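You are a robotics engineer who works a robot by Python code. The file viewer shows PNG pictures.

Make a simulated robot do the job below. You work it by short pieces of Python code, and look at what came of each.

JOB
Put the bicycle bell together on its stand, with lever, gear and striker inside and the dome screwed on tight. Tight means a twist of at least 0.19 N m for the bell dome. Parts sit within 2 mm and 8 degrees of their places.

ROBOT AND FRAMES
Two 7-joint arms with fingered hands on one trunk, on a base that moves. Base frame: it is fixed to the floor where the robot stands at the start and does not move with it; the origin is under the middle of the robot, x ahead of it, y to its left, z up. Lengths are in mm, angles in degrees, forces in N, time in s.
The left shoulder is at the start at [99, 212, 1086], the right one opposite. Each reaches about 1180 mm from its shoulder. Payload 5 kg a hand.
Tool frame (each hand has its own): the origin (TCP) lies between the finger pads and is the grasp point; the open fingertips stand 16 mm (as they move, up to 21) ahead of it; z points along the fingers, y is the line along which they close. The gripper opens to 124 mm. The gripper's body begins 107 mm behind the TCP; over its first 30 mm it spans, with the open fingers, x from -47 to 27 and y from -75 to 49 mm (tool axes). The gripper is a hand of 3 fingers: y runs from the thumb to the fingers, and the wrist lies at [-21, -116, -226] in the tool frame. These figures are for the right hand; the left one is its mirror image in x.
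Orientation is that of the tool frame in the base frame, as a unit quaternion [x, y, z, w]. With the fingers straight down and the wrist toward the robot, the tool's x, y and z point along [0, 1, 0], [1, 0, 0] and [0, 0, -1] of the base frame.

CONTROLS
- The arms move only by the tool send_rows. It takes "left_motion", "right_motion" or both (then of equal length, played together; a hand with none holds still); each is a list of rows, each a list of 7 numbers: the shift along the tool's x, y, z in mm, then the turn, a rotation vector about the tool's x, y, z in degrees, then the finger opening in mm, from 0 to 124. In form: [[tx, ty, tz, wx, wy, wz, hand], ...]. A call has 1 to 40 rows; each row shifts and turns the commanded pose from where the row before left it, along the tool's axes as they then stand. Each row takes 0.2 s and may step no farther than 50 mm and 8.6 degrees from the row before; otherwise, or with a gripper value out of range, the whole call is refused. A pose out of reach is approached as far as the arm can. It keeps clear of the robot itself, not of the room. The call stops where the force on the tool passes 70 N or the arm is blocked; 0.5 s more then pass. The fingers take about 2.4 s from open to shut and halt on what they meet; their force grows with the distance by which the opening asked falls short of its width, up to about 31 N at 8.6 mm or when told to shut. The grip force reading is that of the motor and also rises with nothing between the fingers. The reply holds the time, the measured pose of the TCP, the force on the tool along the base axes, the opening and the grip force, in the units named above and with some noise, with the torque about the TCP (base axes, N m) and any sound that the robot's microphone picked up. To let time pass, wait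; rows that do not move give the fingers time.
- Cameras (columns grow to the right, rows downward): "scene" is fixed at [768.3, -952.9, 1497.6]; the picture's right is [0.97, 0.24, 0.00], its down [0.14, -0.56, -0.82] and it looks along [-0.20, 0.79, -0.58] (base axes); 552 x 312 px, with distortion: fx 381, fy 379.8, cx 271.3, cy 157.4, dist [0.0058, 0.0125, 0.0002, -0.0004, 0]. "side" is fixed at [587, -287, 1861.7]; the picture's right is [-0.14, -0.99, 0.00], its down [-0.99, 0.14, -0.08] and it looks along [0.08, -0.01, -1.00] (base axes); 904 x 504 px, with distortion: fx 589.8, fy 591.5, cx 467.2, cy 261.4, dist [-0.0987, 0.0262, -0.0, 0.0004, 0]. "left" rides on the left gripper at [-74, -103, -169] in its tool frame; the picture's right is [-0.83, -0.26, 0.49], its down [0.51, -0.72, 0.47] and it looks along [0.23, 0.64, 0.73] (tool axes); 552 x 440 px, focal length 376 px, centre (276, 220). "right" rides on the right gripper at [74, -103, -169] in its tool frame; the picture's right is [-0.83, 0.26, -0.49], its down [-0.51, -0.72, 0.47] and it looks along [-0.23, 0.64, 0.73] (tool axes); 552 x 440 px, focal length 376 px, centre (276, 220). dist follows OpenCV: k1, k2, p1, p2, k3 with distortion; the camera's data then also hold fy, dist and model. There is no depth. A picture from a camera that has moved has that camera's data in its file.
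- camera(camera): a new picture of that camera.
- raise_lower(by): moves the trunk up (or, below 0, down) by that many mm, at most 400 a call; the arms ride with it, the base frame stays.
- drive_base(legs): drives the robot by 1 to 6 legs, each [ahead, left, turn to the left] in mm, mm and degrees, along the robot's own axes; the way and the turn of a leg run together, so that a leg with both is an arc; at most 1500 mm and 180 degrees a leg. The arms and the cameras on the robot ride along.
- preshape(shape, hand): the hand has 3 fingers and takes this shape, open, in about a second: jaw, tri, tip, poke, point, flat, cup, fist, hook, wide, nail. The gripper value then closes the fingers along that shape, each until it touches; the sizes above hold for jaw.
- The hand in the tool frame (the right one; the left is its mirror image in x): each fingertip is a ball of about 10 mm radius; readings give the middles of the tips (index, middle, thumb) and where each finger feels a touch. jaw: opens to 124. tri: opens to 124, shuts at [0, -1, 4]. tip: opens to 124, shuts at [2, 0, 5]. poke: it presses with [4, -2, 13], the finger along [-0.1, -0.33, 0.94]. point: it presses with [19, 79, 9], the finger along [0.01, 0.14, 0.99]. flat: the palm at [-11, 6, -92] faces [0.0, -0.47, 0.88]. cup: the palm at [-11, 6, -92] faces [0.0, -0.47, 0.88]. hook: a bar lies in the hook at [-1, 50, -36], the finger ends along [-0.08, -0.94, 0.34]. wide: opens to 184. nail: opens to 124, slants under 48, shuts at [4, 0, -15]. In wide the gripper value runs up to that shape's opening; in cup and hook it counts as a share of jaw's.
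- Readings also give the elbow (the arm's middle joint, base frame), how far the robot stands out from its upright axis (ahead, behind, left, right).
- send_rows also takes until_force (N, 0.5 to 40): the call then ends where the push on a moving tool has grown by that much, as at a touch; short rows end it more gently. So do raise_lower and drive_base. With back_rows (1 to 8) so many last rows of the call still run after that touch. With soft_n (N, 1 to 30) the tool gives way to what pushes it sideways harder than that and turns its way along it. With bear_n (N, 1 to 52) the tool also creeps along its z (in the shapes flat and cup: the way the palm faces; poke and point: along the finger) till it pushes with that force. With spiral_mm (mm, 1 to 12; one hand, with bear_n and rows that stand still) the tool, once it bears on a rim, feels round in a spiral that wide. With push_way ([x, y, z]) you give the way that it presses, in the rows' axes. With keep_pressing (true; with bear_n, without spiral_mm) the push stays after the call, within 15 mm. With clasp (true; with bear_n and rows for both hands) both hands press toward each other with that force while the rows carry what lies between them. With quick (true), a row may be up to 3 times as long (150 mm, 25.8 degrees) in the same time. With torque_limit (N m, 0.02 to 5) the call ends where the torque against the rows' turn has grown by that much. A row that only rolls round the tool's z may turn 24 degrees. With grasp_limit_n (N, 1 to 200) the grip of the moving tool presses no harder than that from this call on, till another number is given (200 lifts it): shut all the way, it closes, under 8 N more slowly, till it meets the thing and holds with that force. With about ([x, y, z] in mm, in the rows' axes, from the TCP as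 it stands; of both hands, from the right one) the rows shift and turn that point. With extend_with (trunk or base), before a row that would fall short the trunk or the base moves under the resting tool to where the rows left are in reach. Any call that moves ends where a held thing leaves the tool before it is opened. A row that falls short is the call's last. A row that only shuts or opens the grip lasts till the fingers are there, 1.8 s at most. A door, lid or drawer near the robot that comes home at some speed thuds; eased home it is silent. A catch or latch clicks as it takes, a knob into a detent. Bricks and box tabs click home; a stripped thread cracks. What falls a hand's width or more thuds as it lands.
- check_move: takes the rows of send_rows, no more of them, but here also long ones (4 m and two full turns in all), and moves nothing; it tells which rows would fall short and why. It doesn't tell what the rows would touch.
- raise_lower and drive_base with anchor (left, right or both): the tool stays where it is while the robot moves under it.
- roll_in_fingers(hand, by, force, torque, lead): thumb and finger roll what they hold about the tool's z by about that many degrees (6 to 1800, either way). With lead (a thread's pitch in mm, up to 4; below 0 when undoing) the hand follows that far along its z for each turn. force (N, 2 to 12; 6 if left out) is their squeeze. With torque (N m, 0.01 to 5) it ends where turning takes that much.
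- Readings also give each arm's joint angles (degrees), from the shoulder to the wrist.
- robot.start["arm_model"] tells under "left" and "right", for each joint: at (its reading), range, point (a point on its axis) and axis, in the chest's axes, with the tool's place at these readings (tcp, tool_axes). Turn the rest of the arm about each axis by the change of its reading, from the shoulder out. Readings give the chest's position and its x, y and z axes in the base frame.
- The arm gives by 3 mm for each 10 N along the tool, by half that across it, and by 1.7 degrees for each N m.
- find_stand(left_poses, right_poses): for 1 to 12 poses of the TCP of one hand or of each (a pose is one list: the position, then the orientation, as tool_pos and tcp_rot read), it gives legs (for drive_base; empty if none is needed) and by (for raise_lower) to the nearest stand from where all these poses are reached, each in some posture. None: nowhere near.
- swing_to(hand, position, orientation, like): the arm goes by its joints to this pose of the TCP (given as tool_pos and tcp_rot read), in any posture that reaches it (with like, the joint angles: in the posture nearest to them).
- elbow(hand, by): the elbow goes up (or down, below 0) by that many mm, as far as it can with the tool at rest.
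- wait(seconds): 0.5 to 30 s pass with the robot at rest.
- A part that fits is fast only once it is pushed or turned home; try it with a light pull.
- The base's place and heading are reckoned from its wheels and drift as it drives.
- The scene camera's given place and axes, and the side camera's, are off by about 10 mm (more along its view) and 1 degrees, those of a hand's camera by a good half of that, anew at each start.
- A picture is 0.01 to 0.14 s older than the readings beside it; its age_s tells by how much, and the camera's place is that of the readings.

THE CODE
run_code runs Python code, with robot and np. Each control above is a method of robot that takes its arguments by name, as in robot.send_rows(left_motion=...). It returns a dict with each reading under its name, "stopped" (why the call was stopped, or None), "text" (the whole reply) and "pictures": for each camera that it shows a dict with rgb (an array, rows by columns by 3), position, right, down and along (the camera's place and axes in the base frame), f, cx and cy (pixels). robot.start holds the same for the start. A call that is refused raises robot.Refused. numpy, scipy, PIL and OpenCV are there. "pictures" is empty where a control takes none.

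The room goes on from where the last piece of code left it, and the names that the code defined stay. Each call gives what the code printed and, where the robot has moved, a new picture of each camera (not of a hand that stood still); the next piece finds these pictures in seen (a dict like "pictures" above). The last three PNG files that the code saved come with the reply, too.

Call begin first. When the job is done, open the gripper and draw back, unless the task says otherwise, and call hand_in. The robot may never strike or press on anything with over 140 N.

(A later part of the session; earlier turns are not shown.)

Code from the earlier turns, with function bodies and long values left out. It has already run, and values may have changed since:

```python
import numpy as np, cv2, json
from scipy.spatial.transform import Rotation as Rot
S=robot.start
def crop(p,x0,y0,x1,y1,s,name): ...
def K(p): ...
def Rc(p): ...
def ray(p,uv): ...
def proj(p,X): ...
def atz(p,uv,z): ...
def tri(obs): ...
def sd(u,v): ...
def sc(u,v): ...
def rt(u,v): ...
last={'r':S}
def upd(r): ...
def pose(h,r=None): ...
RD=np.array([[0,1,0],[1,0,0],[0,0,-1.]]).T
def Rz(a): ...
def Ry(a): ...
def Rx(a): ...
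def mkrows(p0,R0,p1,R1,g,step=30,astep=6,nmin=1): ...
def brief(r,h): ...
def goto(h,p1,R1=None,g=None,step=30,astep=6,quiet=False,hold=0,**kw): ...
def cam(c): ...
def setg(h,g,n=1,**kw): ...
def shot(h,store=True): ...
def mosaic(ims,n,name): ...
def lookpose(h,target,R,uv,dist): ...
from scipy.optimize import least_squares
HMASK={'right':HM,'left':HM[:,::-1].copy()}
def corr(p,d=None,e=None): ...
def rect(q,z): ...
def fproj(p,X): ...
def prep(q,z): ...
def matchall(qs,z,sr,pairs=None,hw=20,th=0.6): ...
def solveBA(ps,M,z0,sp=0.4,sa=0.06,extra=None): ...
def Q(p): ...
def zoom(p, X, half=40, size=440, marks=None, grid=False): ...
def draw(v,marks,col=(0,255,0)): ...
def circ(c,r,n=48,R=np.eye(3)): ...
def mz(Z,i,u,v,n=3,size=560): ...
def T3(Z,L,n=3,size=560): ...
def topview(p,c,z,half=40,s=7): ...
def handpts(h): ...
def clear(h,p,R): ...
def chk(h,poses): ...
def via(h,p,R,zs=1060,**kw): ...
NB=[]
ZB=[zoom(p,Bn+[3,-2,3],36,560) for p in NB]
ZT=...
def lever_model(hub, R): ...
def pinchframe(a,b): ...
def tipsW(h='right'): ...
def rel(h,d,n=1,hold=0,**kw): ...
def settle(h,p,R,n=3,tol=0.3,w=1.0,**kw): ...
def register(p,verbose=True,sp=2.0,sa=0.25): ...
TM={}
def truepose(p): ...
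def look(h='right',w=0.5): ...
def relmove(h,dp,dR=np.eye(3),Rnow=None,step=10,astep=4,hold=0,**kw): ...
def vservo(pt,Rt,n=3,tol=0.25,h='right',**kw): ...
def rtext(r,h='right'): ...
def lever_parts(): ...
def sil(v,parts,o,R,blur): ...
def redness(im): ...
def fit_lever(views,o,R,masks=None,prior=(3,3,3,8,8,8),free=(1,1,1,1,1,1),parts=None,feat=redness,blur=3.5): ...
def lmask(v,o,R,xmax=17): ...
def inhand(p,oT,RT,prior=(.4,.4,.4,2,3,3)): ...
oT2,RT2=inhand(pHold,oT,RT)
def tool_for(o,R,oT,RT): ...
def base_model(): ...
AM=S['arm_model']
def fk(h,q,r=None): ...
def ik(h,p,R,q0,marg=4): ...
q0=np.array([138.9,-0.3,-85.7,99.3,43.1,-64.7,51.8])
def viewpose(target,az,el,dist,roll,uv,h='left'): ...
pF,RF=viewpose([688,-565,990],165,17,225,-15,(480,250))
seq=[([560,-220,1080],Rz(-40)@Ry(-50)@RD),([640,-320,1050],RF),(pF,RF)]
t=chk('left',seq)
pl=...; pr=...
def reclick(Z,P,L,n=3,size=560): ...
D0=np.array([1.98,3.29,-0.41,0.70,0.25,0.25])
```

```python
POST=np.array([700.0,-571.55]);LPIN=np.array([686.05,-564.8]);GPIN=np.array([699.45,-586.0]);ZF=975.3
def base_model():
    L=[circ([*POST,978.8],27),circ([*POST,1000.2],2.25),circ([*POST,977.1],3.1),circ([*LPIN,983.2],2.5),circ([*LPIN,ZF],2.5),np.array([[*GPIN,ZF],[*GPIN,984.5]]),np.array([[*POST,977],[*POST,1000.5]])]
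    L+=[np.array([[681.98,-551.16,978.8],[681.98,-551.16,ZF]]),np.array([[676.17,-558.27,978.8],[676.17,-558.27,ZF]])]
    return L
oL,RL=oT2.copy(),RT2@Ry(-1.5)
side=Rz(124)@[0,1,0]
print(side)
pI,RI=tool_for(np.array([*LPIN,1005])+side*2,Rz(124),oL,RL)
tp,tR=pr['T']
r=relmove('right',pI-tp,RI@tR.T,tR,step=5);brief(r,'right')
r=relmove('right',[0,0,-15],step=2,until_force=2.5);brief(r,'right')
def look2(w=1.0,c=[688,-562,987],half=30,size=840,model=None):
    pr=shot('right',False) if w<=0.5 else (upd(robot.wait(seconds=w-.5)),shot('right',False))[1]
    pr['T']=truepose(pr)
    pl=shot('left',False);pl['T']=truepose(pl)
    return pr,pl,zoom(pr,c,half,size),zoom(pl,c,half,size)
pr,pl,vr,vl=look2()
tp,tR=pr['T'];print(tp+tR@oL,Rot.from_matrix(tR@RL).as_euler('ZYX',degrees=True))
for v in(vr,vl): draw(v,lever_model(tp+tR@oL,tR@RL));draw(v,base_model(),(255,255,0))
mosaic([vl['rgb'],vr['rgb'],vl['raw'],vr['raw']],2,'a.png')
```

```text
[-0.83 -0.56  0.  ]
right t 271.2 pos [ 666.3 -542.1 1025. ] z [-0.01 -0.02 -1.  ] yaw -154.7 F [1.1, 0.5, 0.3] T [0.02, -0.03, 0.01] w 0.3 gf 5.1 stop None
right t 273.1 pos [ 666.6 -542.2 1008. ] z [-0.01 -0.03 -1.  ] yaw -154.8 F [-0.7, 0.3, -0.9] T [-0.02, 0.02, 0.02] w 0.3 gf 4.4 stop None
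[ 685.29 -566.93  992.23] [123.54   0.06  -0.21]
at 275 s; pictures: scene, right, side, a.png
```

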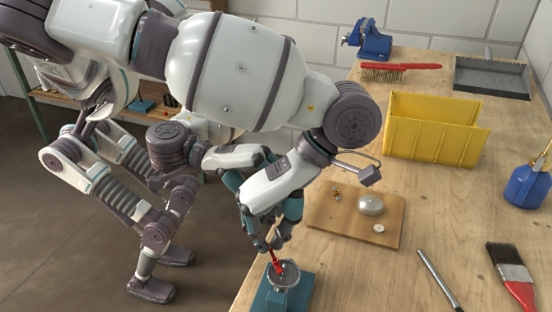

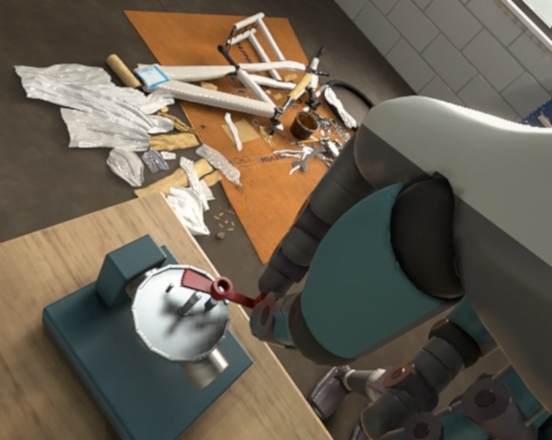

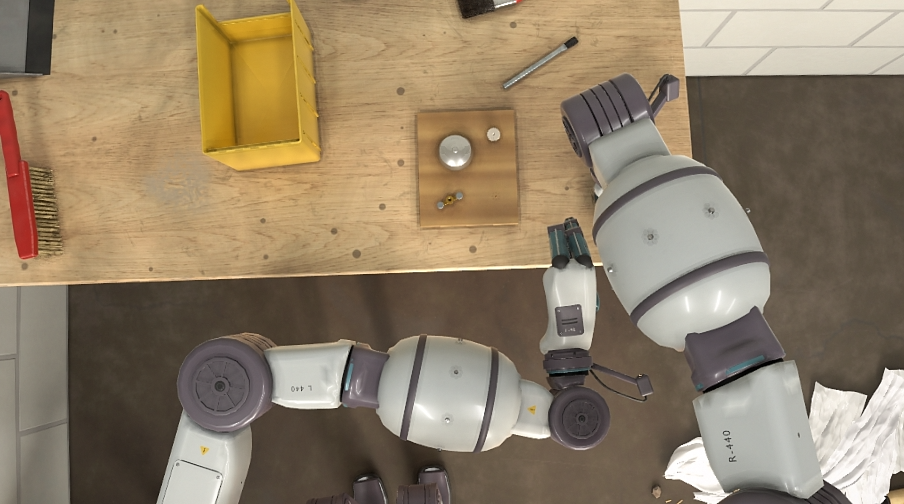

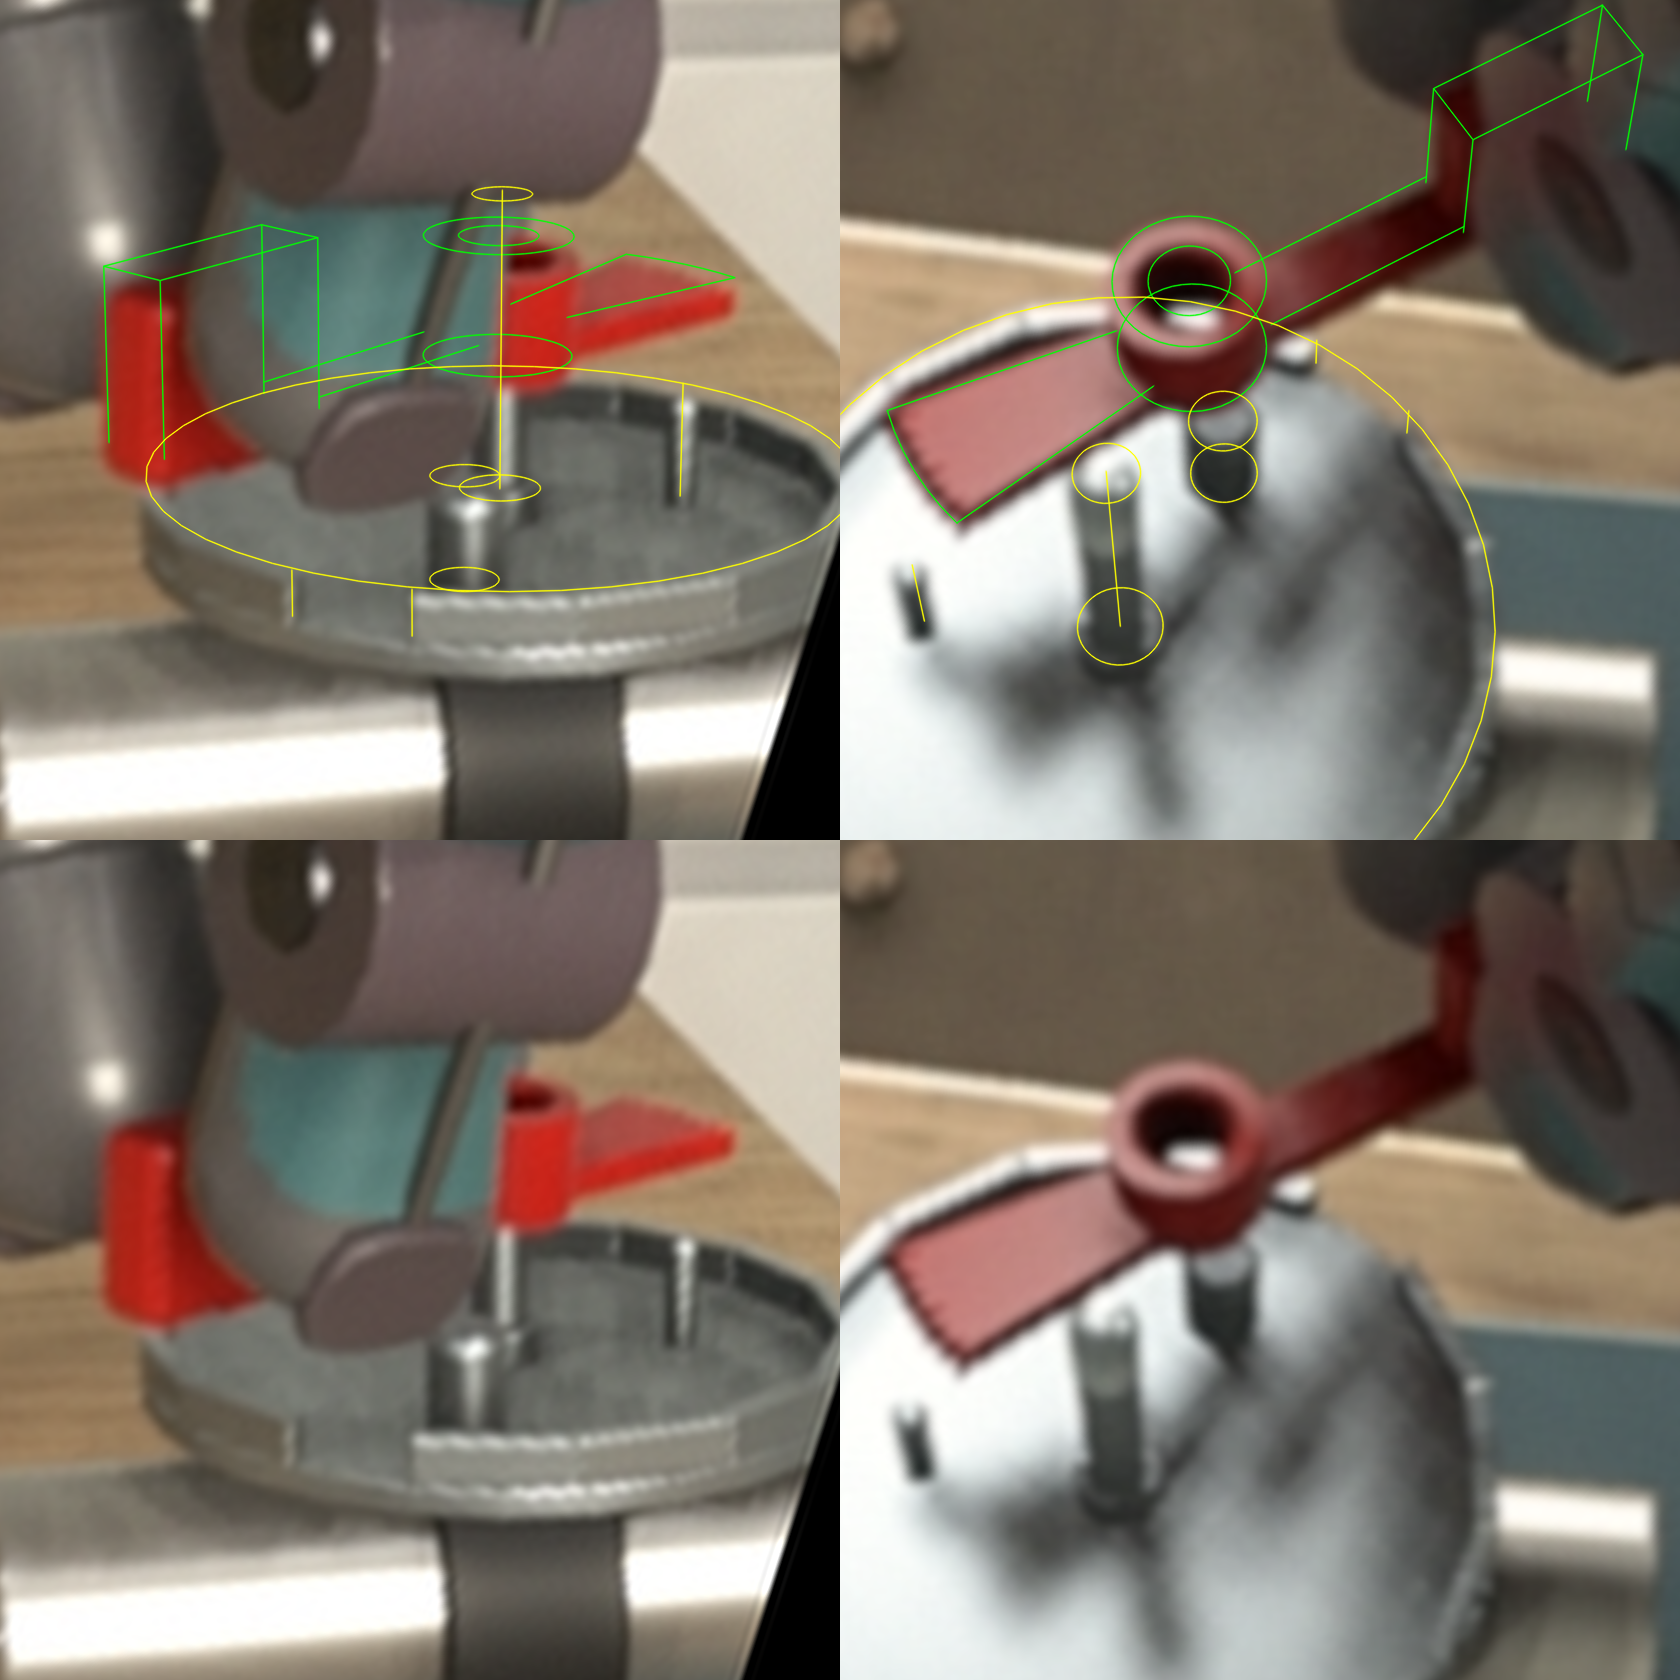

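```python
r=relmove('right',[0.75,2.25,-3],step=1.5);r=relmove('right',[0,0,-3.7],step=1,until_force=2.5);brief(r,'right')
def show2(name='a.png',modelf=None,c=[688,-562,985],half=24,size=840,w=1.0,raw=True):
    global pr,pl,vr,vl
    pr,pl,vr,vl=look2(w,c,half,size)
    tp,tR=pr['T']
    for v in(vr,vl):
        if modelf: draw(v,modelf(tp,tR))
        draw(v,base_model(),(255,255,0))
    mosaic([vl['rgb'],vr['rgb']]+([vl['raw'],vr['raw']] if raw else []),2,name)
    return tp,tR
lm=lambda tp,tR:lever_model(tp+tR@oL,tR@RL)
tp,tR=show2(modelf=lm);print(tp+tR@oL,Rot.from_matrix(tR@RL).as_euler('ZYX',degrees=True),last['r']['right_mean force'])
```

```text
right t 276.6 pos [ 667.4 -540.7 1002. ] z [-0.02 -0.03 -1.  ] yaw -154.8 F [0.1, 1.0, 0.0] T [-0.01, 0.05, -0.02] w 0.3 gf 5.1 stop None
[ 684.87 -564.84  985.99] [123.58   0.12  -0.13] [0.24, 0.42, -0.44]
at 278 s; pictures: scene, right, side, a.png
```

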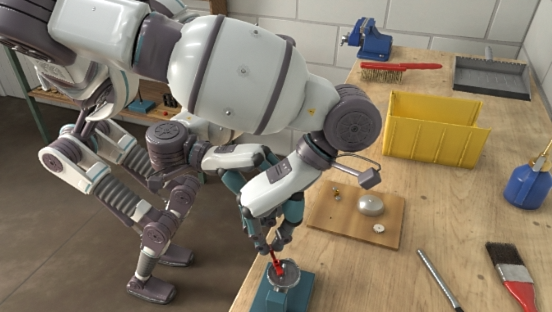

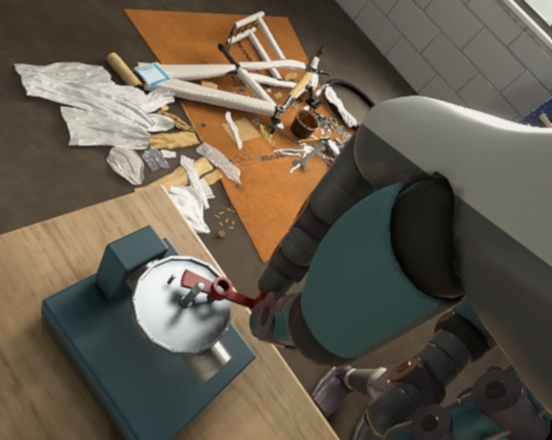

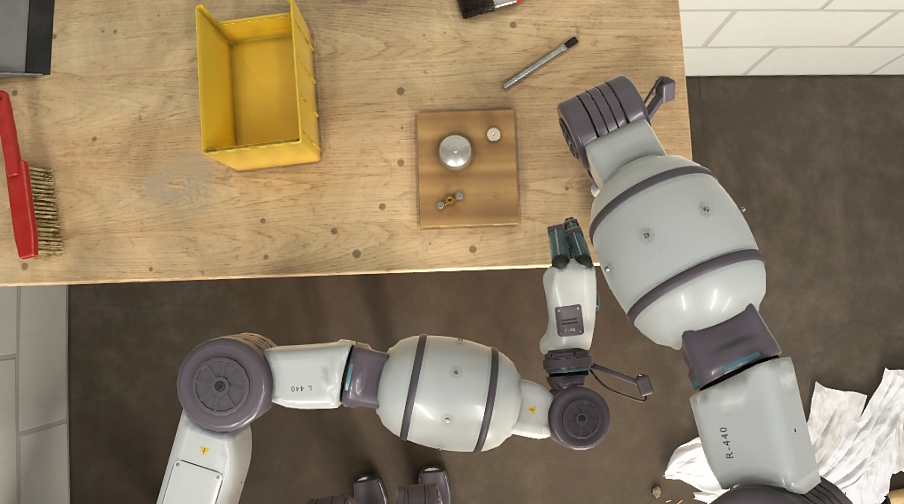

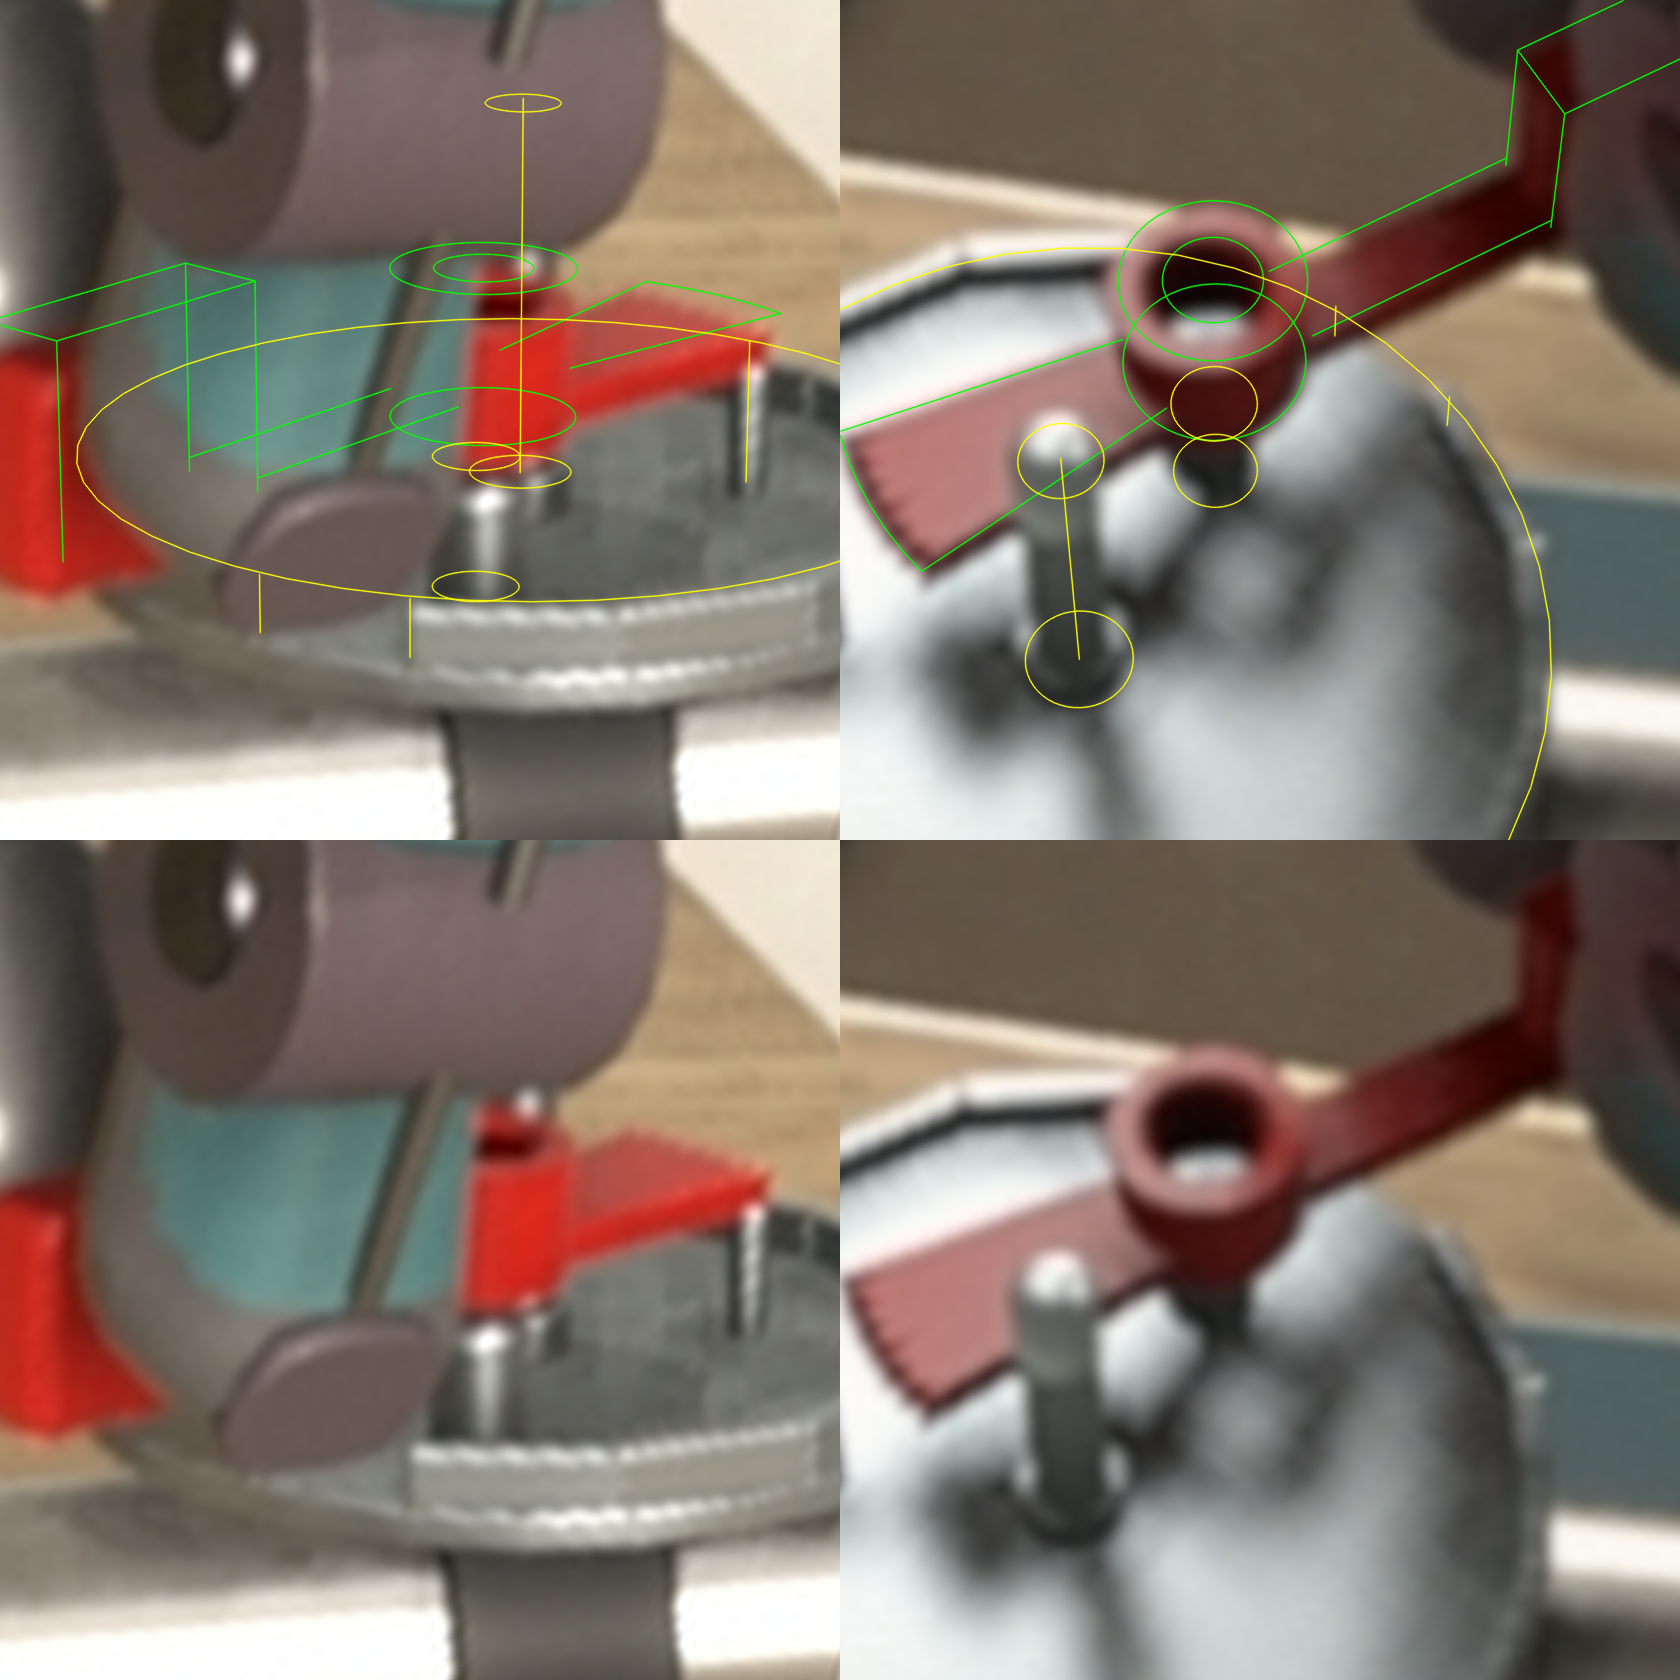

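```python
r=relmove('right',[0.3,0,-5],step=0.5,until_force=2.5);brief(r,'right')
tp,tR=show2(modelf=lm);print(tp+tR@oL,Rot.from_matrix(tR@RL).as_euler('ZYX',degrees=True),last['r']['right_mean force'],last['r'].get('right_touch'))
```

```text
right t 280.8 pos [ 665.5 -541.9  996.6] z [-0.01 -0.03 -1.  ] yaw -154.7 F [-0.4, 0.9, 0.1] T [-0.01, -0.03, 0.04] w 0.3 gf 4.9 stop None
[ 682.83 -567.07  979.47] [123.65   0.16  -0.12] [0.12, 0.58, 0.48] [[1.3, 1.3, 5.3], None, [2.3, -4.3, 5.0]]
at 282 s; pictures: scene, right, side, a.png
```

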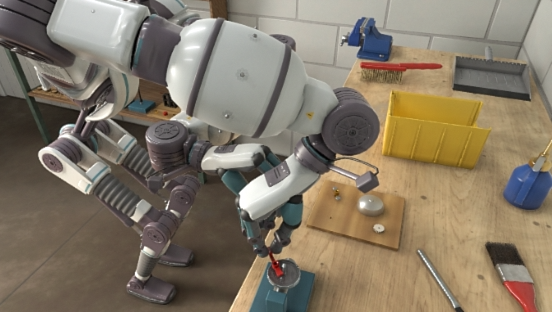

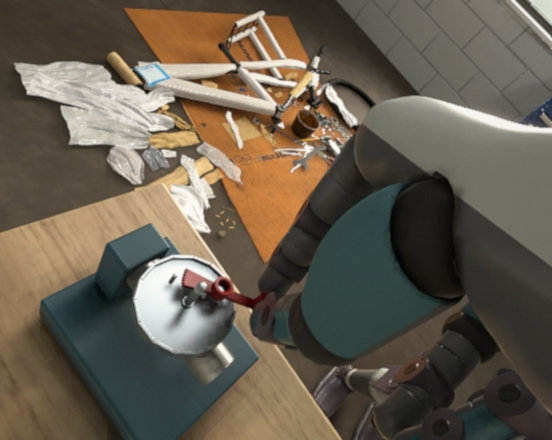

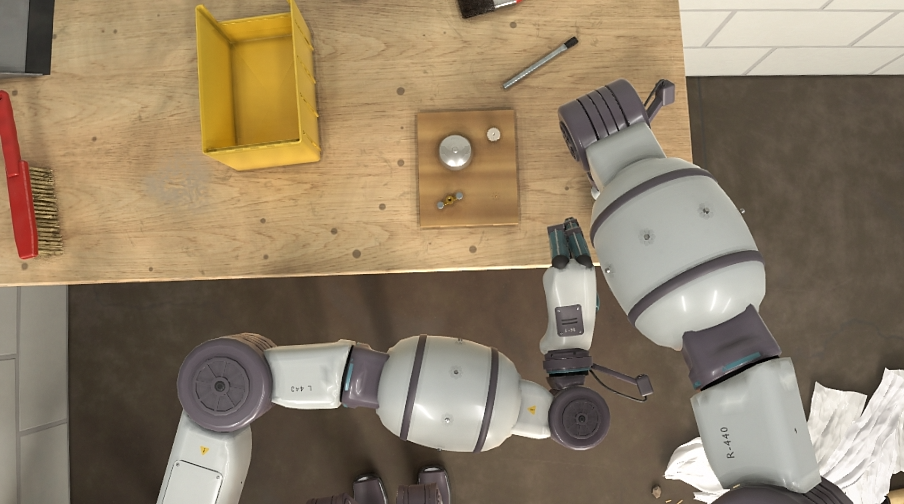

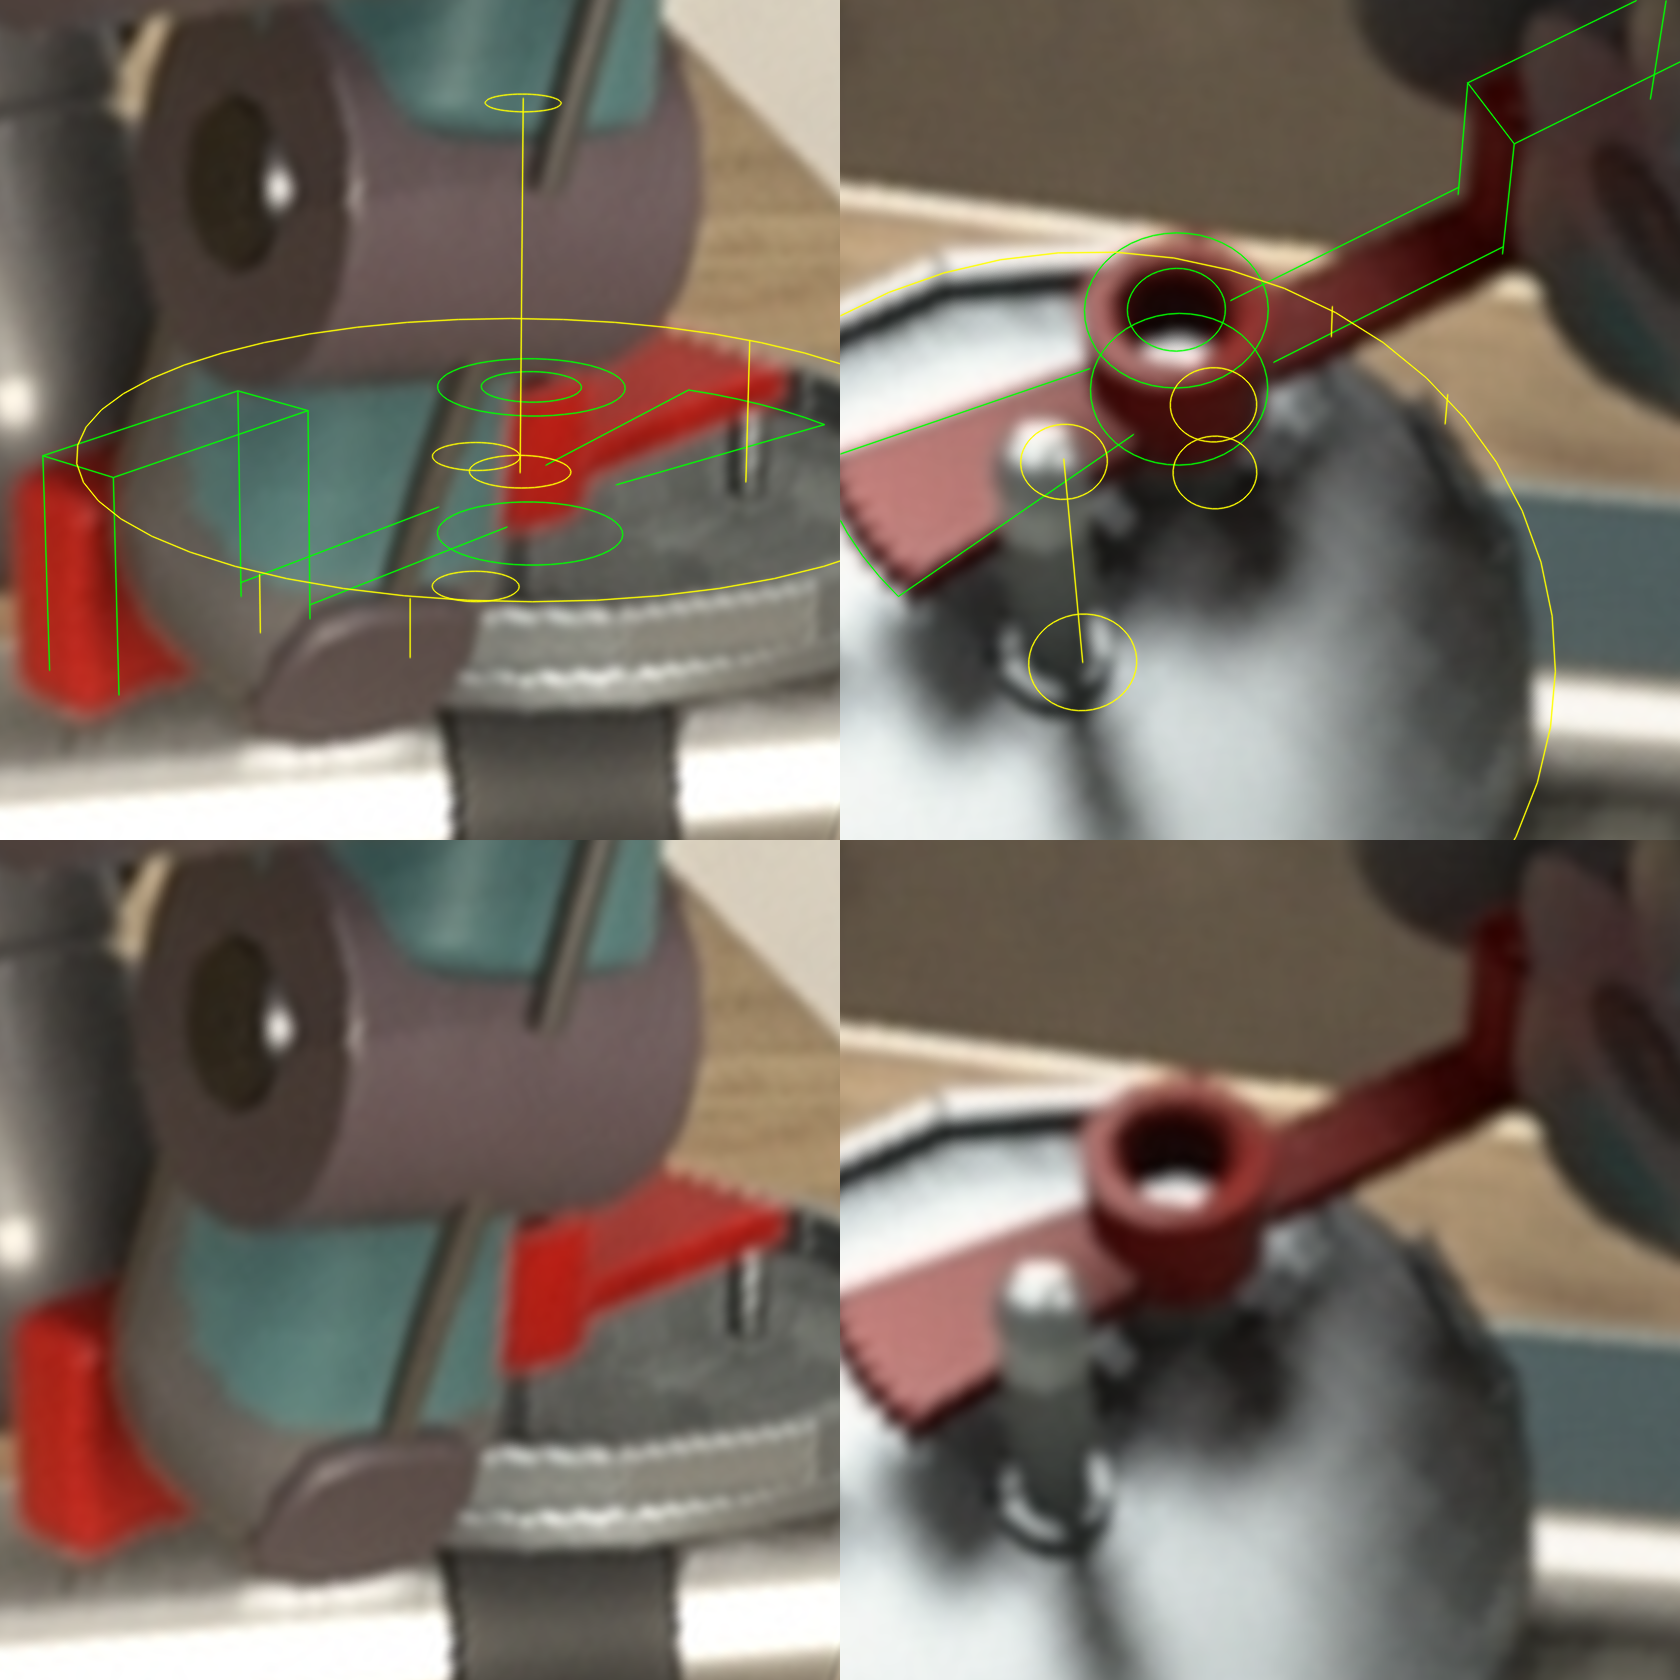

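```python
def hpimg(im):
    g=np.log(cv2.cvtColor(im,cv2.COLOR_RGB2GRAY).astype(np.float32)+10)
    h=cv2.GaussianBlur(g,(0,0),0.9)-cv2.GaussianBlur(g,(0,0),4)
    s=np.sqrt(cv2.GaussianBlur(h*h,(0,0),8))+0.004
    return np.clip(128+h/s*35,0,255).astype(np.uint8)
def onbench(X,m=0):
    return (X[:,0]>np.interp(X[:,1],[-670,-100],[618,672])+m)&(X[:,1]>np.interp(X[:,0],[618,1120],[-668,-718])+m)
def mkref(p,floor=True):
    q=Q(p);im=p['rgb'];hsv=cv2.cvtColor(im,cv2.COLOR_RGB2HSV).astype(int)
    wood=((hsv[...,0]>=12)&(hsv[...,0]<=23)&(hsv[...,1]>50)&(hsv[...,1]<150)&(hsv[...,2]>65)).astype(np.uint8)
    wood=cv2.erode(cv2.morphologyEx(wood,cv2.MORPH_CLOSE,np.ones((5,5),np.uint8)),np.ones((21,21),np.uint8))
    hm=cv2.erode(HMASK[p['h']],np.ones((41,41),np.uint8));g=hpimg(im)
    c=cv2.goodFeaturesToTrack(g,1500,0.02,7,mask=hm,blockSize=9)[:,0]
    c=c[(c[:,0]>14)&(c[:,0]<538)&(c[:,1]>14)&(c[:,1]<426)]
    Xb=np.array([atz(q,u,ZT) for u in c]);Xf=np.array([atz(q,u,20) for u in c])
    isb=onbench(Xb,8)&(wood[c[:,1].astype(int),c[:,0].astype(int)]>0)&~((Xb[:,0]>690)&(Xb[:,0]<925)&(Xb[:,1]>-425)&(Xb[:,1]<-215))
    isf=~onbench(Xb,-45)&(np.linalg.norm(Xf[:,:2],axis=1)>450)&(np.linalg.norm(Xf[:,:2]-q['position'][:2],axis=1)<2200)&floor&(c[:,1]<260)
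    k=isb|isf;print('ref pts',isb.sum(),isf.sum())
    return dict(p=p,g=g,c=c[k].astype(np.float32),X=np.where(isb[:,None],Xb,Xf)[k],b=isb[k])
def track(p,ref):
    e=np.zeros(6) if ref['p'].get('E') is None else np.zeros(6);g=hpimg(p['rgb'])
    for it in range(2):
        c1=fproj(corr(p,e=e),ref['X']).astype(np.float32)
        c1,st,_=cv2.calcOpticalFlowPyrLK(ref['g'],g,ref['c'],c1.copy(),winSize=(21,21),maxLevel=1 if it==0 else 0,flags=cv2.OPTFLOW_USE_INITIAL_FLOW)
        k=(st[:,0]>0)&(c1[:,0]>10)&(c1[:,0]<542)&(c1[:,1]>10)&(c1[:,1]<430)
        f=lambda e:np.concatenate([((fproj(corr(p,e=e),ref['X'][k])-c1[k])/0.3).ravel(),e/[2,2,2,.2,.2,.2]])
        s=least_squares(f,e,loss='cauchy');e=s.x
    p['E']=e;p['T']=truepose(p);p['res']=np.median(abs(s.fun[:-6].reshape(-1,2)[ref['b'][k]]))*.3
    return p['T']
# anchor the reference picture on the base: the base appeared (-24,-3) px off at 17.5 px/mm
pr['E']=np.concatenate([(24*vr['right']+3*vr['down'])/17.5,np.zeros(3)]);pr['T']=truepose(pr);REF=mkref(pr)
pTilt=(pr,pl)
def tlook(w=0.5):
    if w>0.5: upd(robot.wait(seconds=w-.5))
    p=shot('right',False);track(p,REF);return p
prev=tlook();print(prev['T'][0],pr['T'][0],prev['res'])
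for d,kw in [([0,0,7],{}),([0,0,2],{}),([0,1,0],{}),([0,1,0],{}),([1,0,0],{}),([0,0,-1],{}),([0,0,-1],{}),([0,0,0],{}),([0,0,0],{}),([0,0,2],{}),([0,0,-1],{'until_force':2.5}),([0,0,-1],{'until_force':2.5})]:
    r=relmove('right',d,step=1,**kw);p=tlook(1.0)
    print(d,list(kw),'actual',p['T'][0]-prev['T'][0],'read',p['tp']-prev['tp'],'res %.2f'%p['res'],r['right_joint angles'],r['chest position']);prev=p
```

```text
ref pts 67 207
[ 665.34 -540.95  995.64] [ 665.36 -540.96  995.63] 0.06633800637308696
[0, 0, 7] [] actual [2.04 1.16 6.95] read [2.6 1.9 7.5] res 0.09 [-2.8, 137.8, 19.8, 84.7, 121.5, -106.7, 167.0] [80.1, -0.8, 1108.2]
[0, 0, 2] [] actual [-0.17  0.25  2.03] read [ 0.3 -1.5  2.4] res 0.13 [-2.6, 137.8, 19.8, 84.7, 121.5, -106.8, 167.0] [80.0, -0.7, 1108.2]
[0, 1, 0] [] actual [-0.21  0.99  0.16] read [-1.3  1.1 -0.6] res 0.10 [-2.6, 137.9, 19.8, 84.8, 121.6, -106.8, 167.1] [80.1, -0.8, 1108.2]
[0, 1, 0] [] actual [-0.24  1.01 -0.08] read [0.3 0.7 0. ] res 0.13 [-2.6, 137.9, 19.8, 85.0, 121.6, -106.8, 167.2] [80.1, -0.8, 1108.2]
[1, 0, 0] [] actual [ 0.94  0.22 -0.98] read [ 0.6  1.  -0.3] res 0.12 [-2.8, 138.0, 19.9, 84.8, 121.6, -106.7, 167.2] [80.1, -0.8, 1108.2]
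[0, 0, -1] [] actual [-0.03 -0.06 -1.02] read [ 0.8  1.  -1.2] res 0.12 [-2.8, 137.9, 19.8, 84.9, 121.6, -106.6, 167.2] [80.0, -0.8, 1108.2]
[0, 0, -1] [] actual [ 0.21 -1.01 -1.1 ] read [ 0.  -1.4 -1.7] res 0.10 [-2.8, 137.9, 19.8, 84.9, 121.6, -106.6, 167.2] [80.0, -0.8, 1108.2]
[0, 0, 0] [] actual [-0.02  0.07  0.06] read [0.  0.1 0. ] res 0.11 [-2.9, 137.9, 19.8, 84.8, 121.6, -106.5, 167.1] [80.0, -0.8, 1108.2]
[0, 0, 0] [] actual [ 0.01  0.01 -0.  ] read [0. 0. 0.] res 0.11 [-2.9, 137.9, 19.8, 84.8, 121.6, -106.5, 167.1] [80.0, -0.8, 1108.2]
[0, 0, 2] [] actual [0.7  1.09 1.98] read [0.7 2.4 1.2] res 0.14 [-2.9, 138.1, 19.9, 84.6, 121.7, -106.7, 167.1] [80.1, -0.8, 1108.2]
[0, 0, -1] ['until_force'] actual [-0.95 -0.34 -0.98] read [-1.4 -1.8 -0.4] res 0.11 [-2.8, 137.9, 19.8, 84.9, 121.6, -106.6, 167.2] [80.0, -0.9, 1108.2]
[0, 0, -1] ['until_force'] actual [ 0.17 -0.94 -1.12] read [ 0.4 -0.8 -1. ] res 0.10 [-2.9, 137.9, 19.8, 84.8, 121.6, -106.5, 167.1] [80.0, -0.8, 1108.2]
at 302 s; pictures: scene, right, side
```

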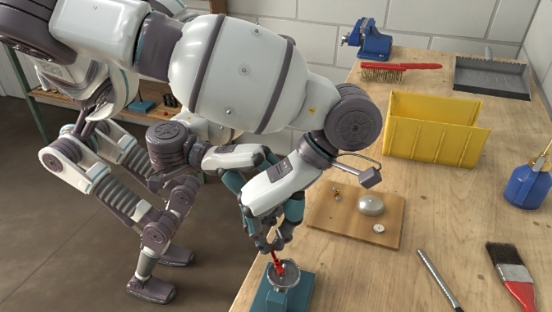

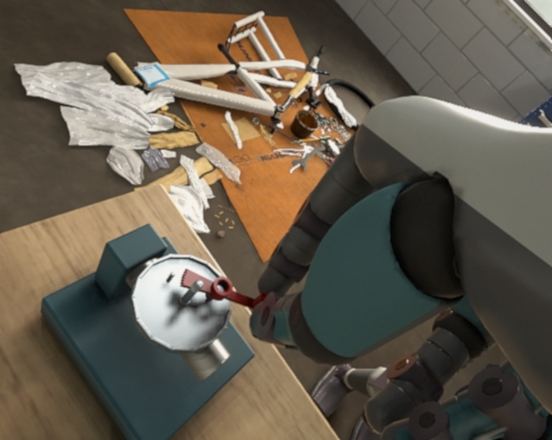

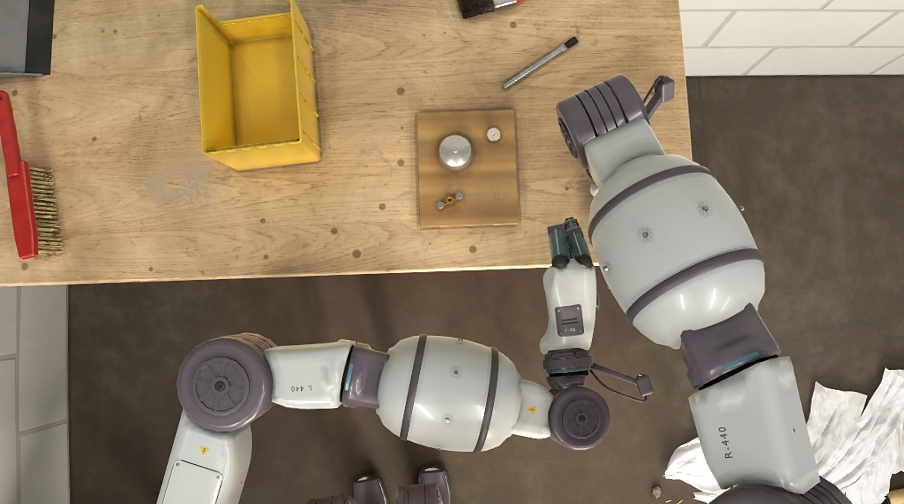

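```python
r=relmove('right',[0,0,3],step=1)
ELOFF={'E':None}
def look2(w=1.0,c=[688,-562,987],half=30,size=840):
    pr=tlook(w)
    pl=shot('left',False);pl['E']=ELOFF['E'];pl['T']=truepose(pl)
    return pr,pl,zoom(pr,c,half,size),zoom(pl,c,half,size)
ELOFF['E']=np.concatenate([-(1*vl['right']+21*vl['down'])/17.5,np.zeros(3)])
piv=np.array([28,0,11.5])
def repitch(o,R,a): return o+R@piv-R@Ry(a)@piv,R@Ry(a)
oL2,RL2=repitch(oL,RL,5.0)
lm=lambda tp,tR:lever_model(tp+tR@oL2,tR@RL2)
tp,tR=show2(modelf=lm,c=[683,-560,988],half=30);print(tp+tR@oL2,Rot.from_matrix(tR@RL2).as_euler('ZYX',degrees=True),last['r']['right_mean force'],last['r'].get('right_touch'))
```

```text
[ 685.61 -562.99  991.83] [123.63   5.15  -0.1 ] [0.06, 0.05, 0.54] [[2.1, 1.7, 5.0], None, [1.1, -3.5, 4.0]]
at 304 s; pictures: scene, right, side, a.png
```

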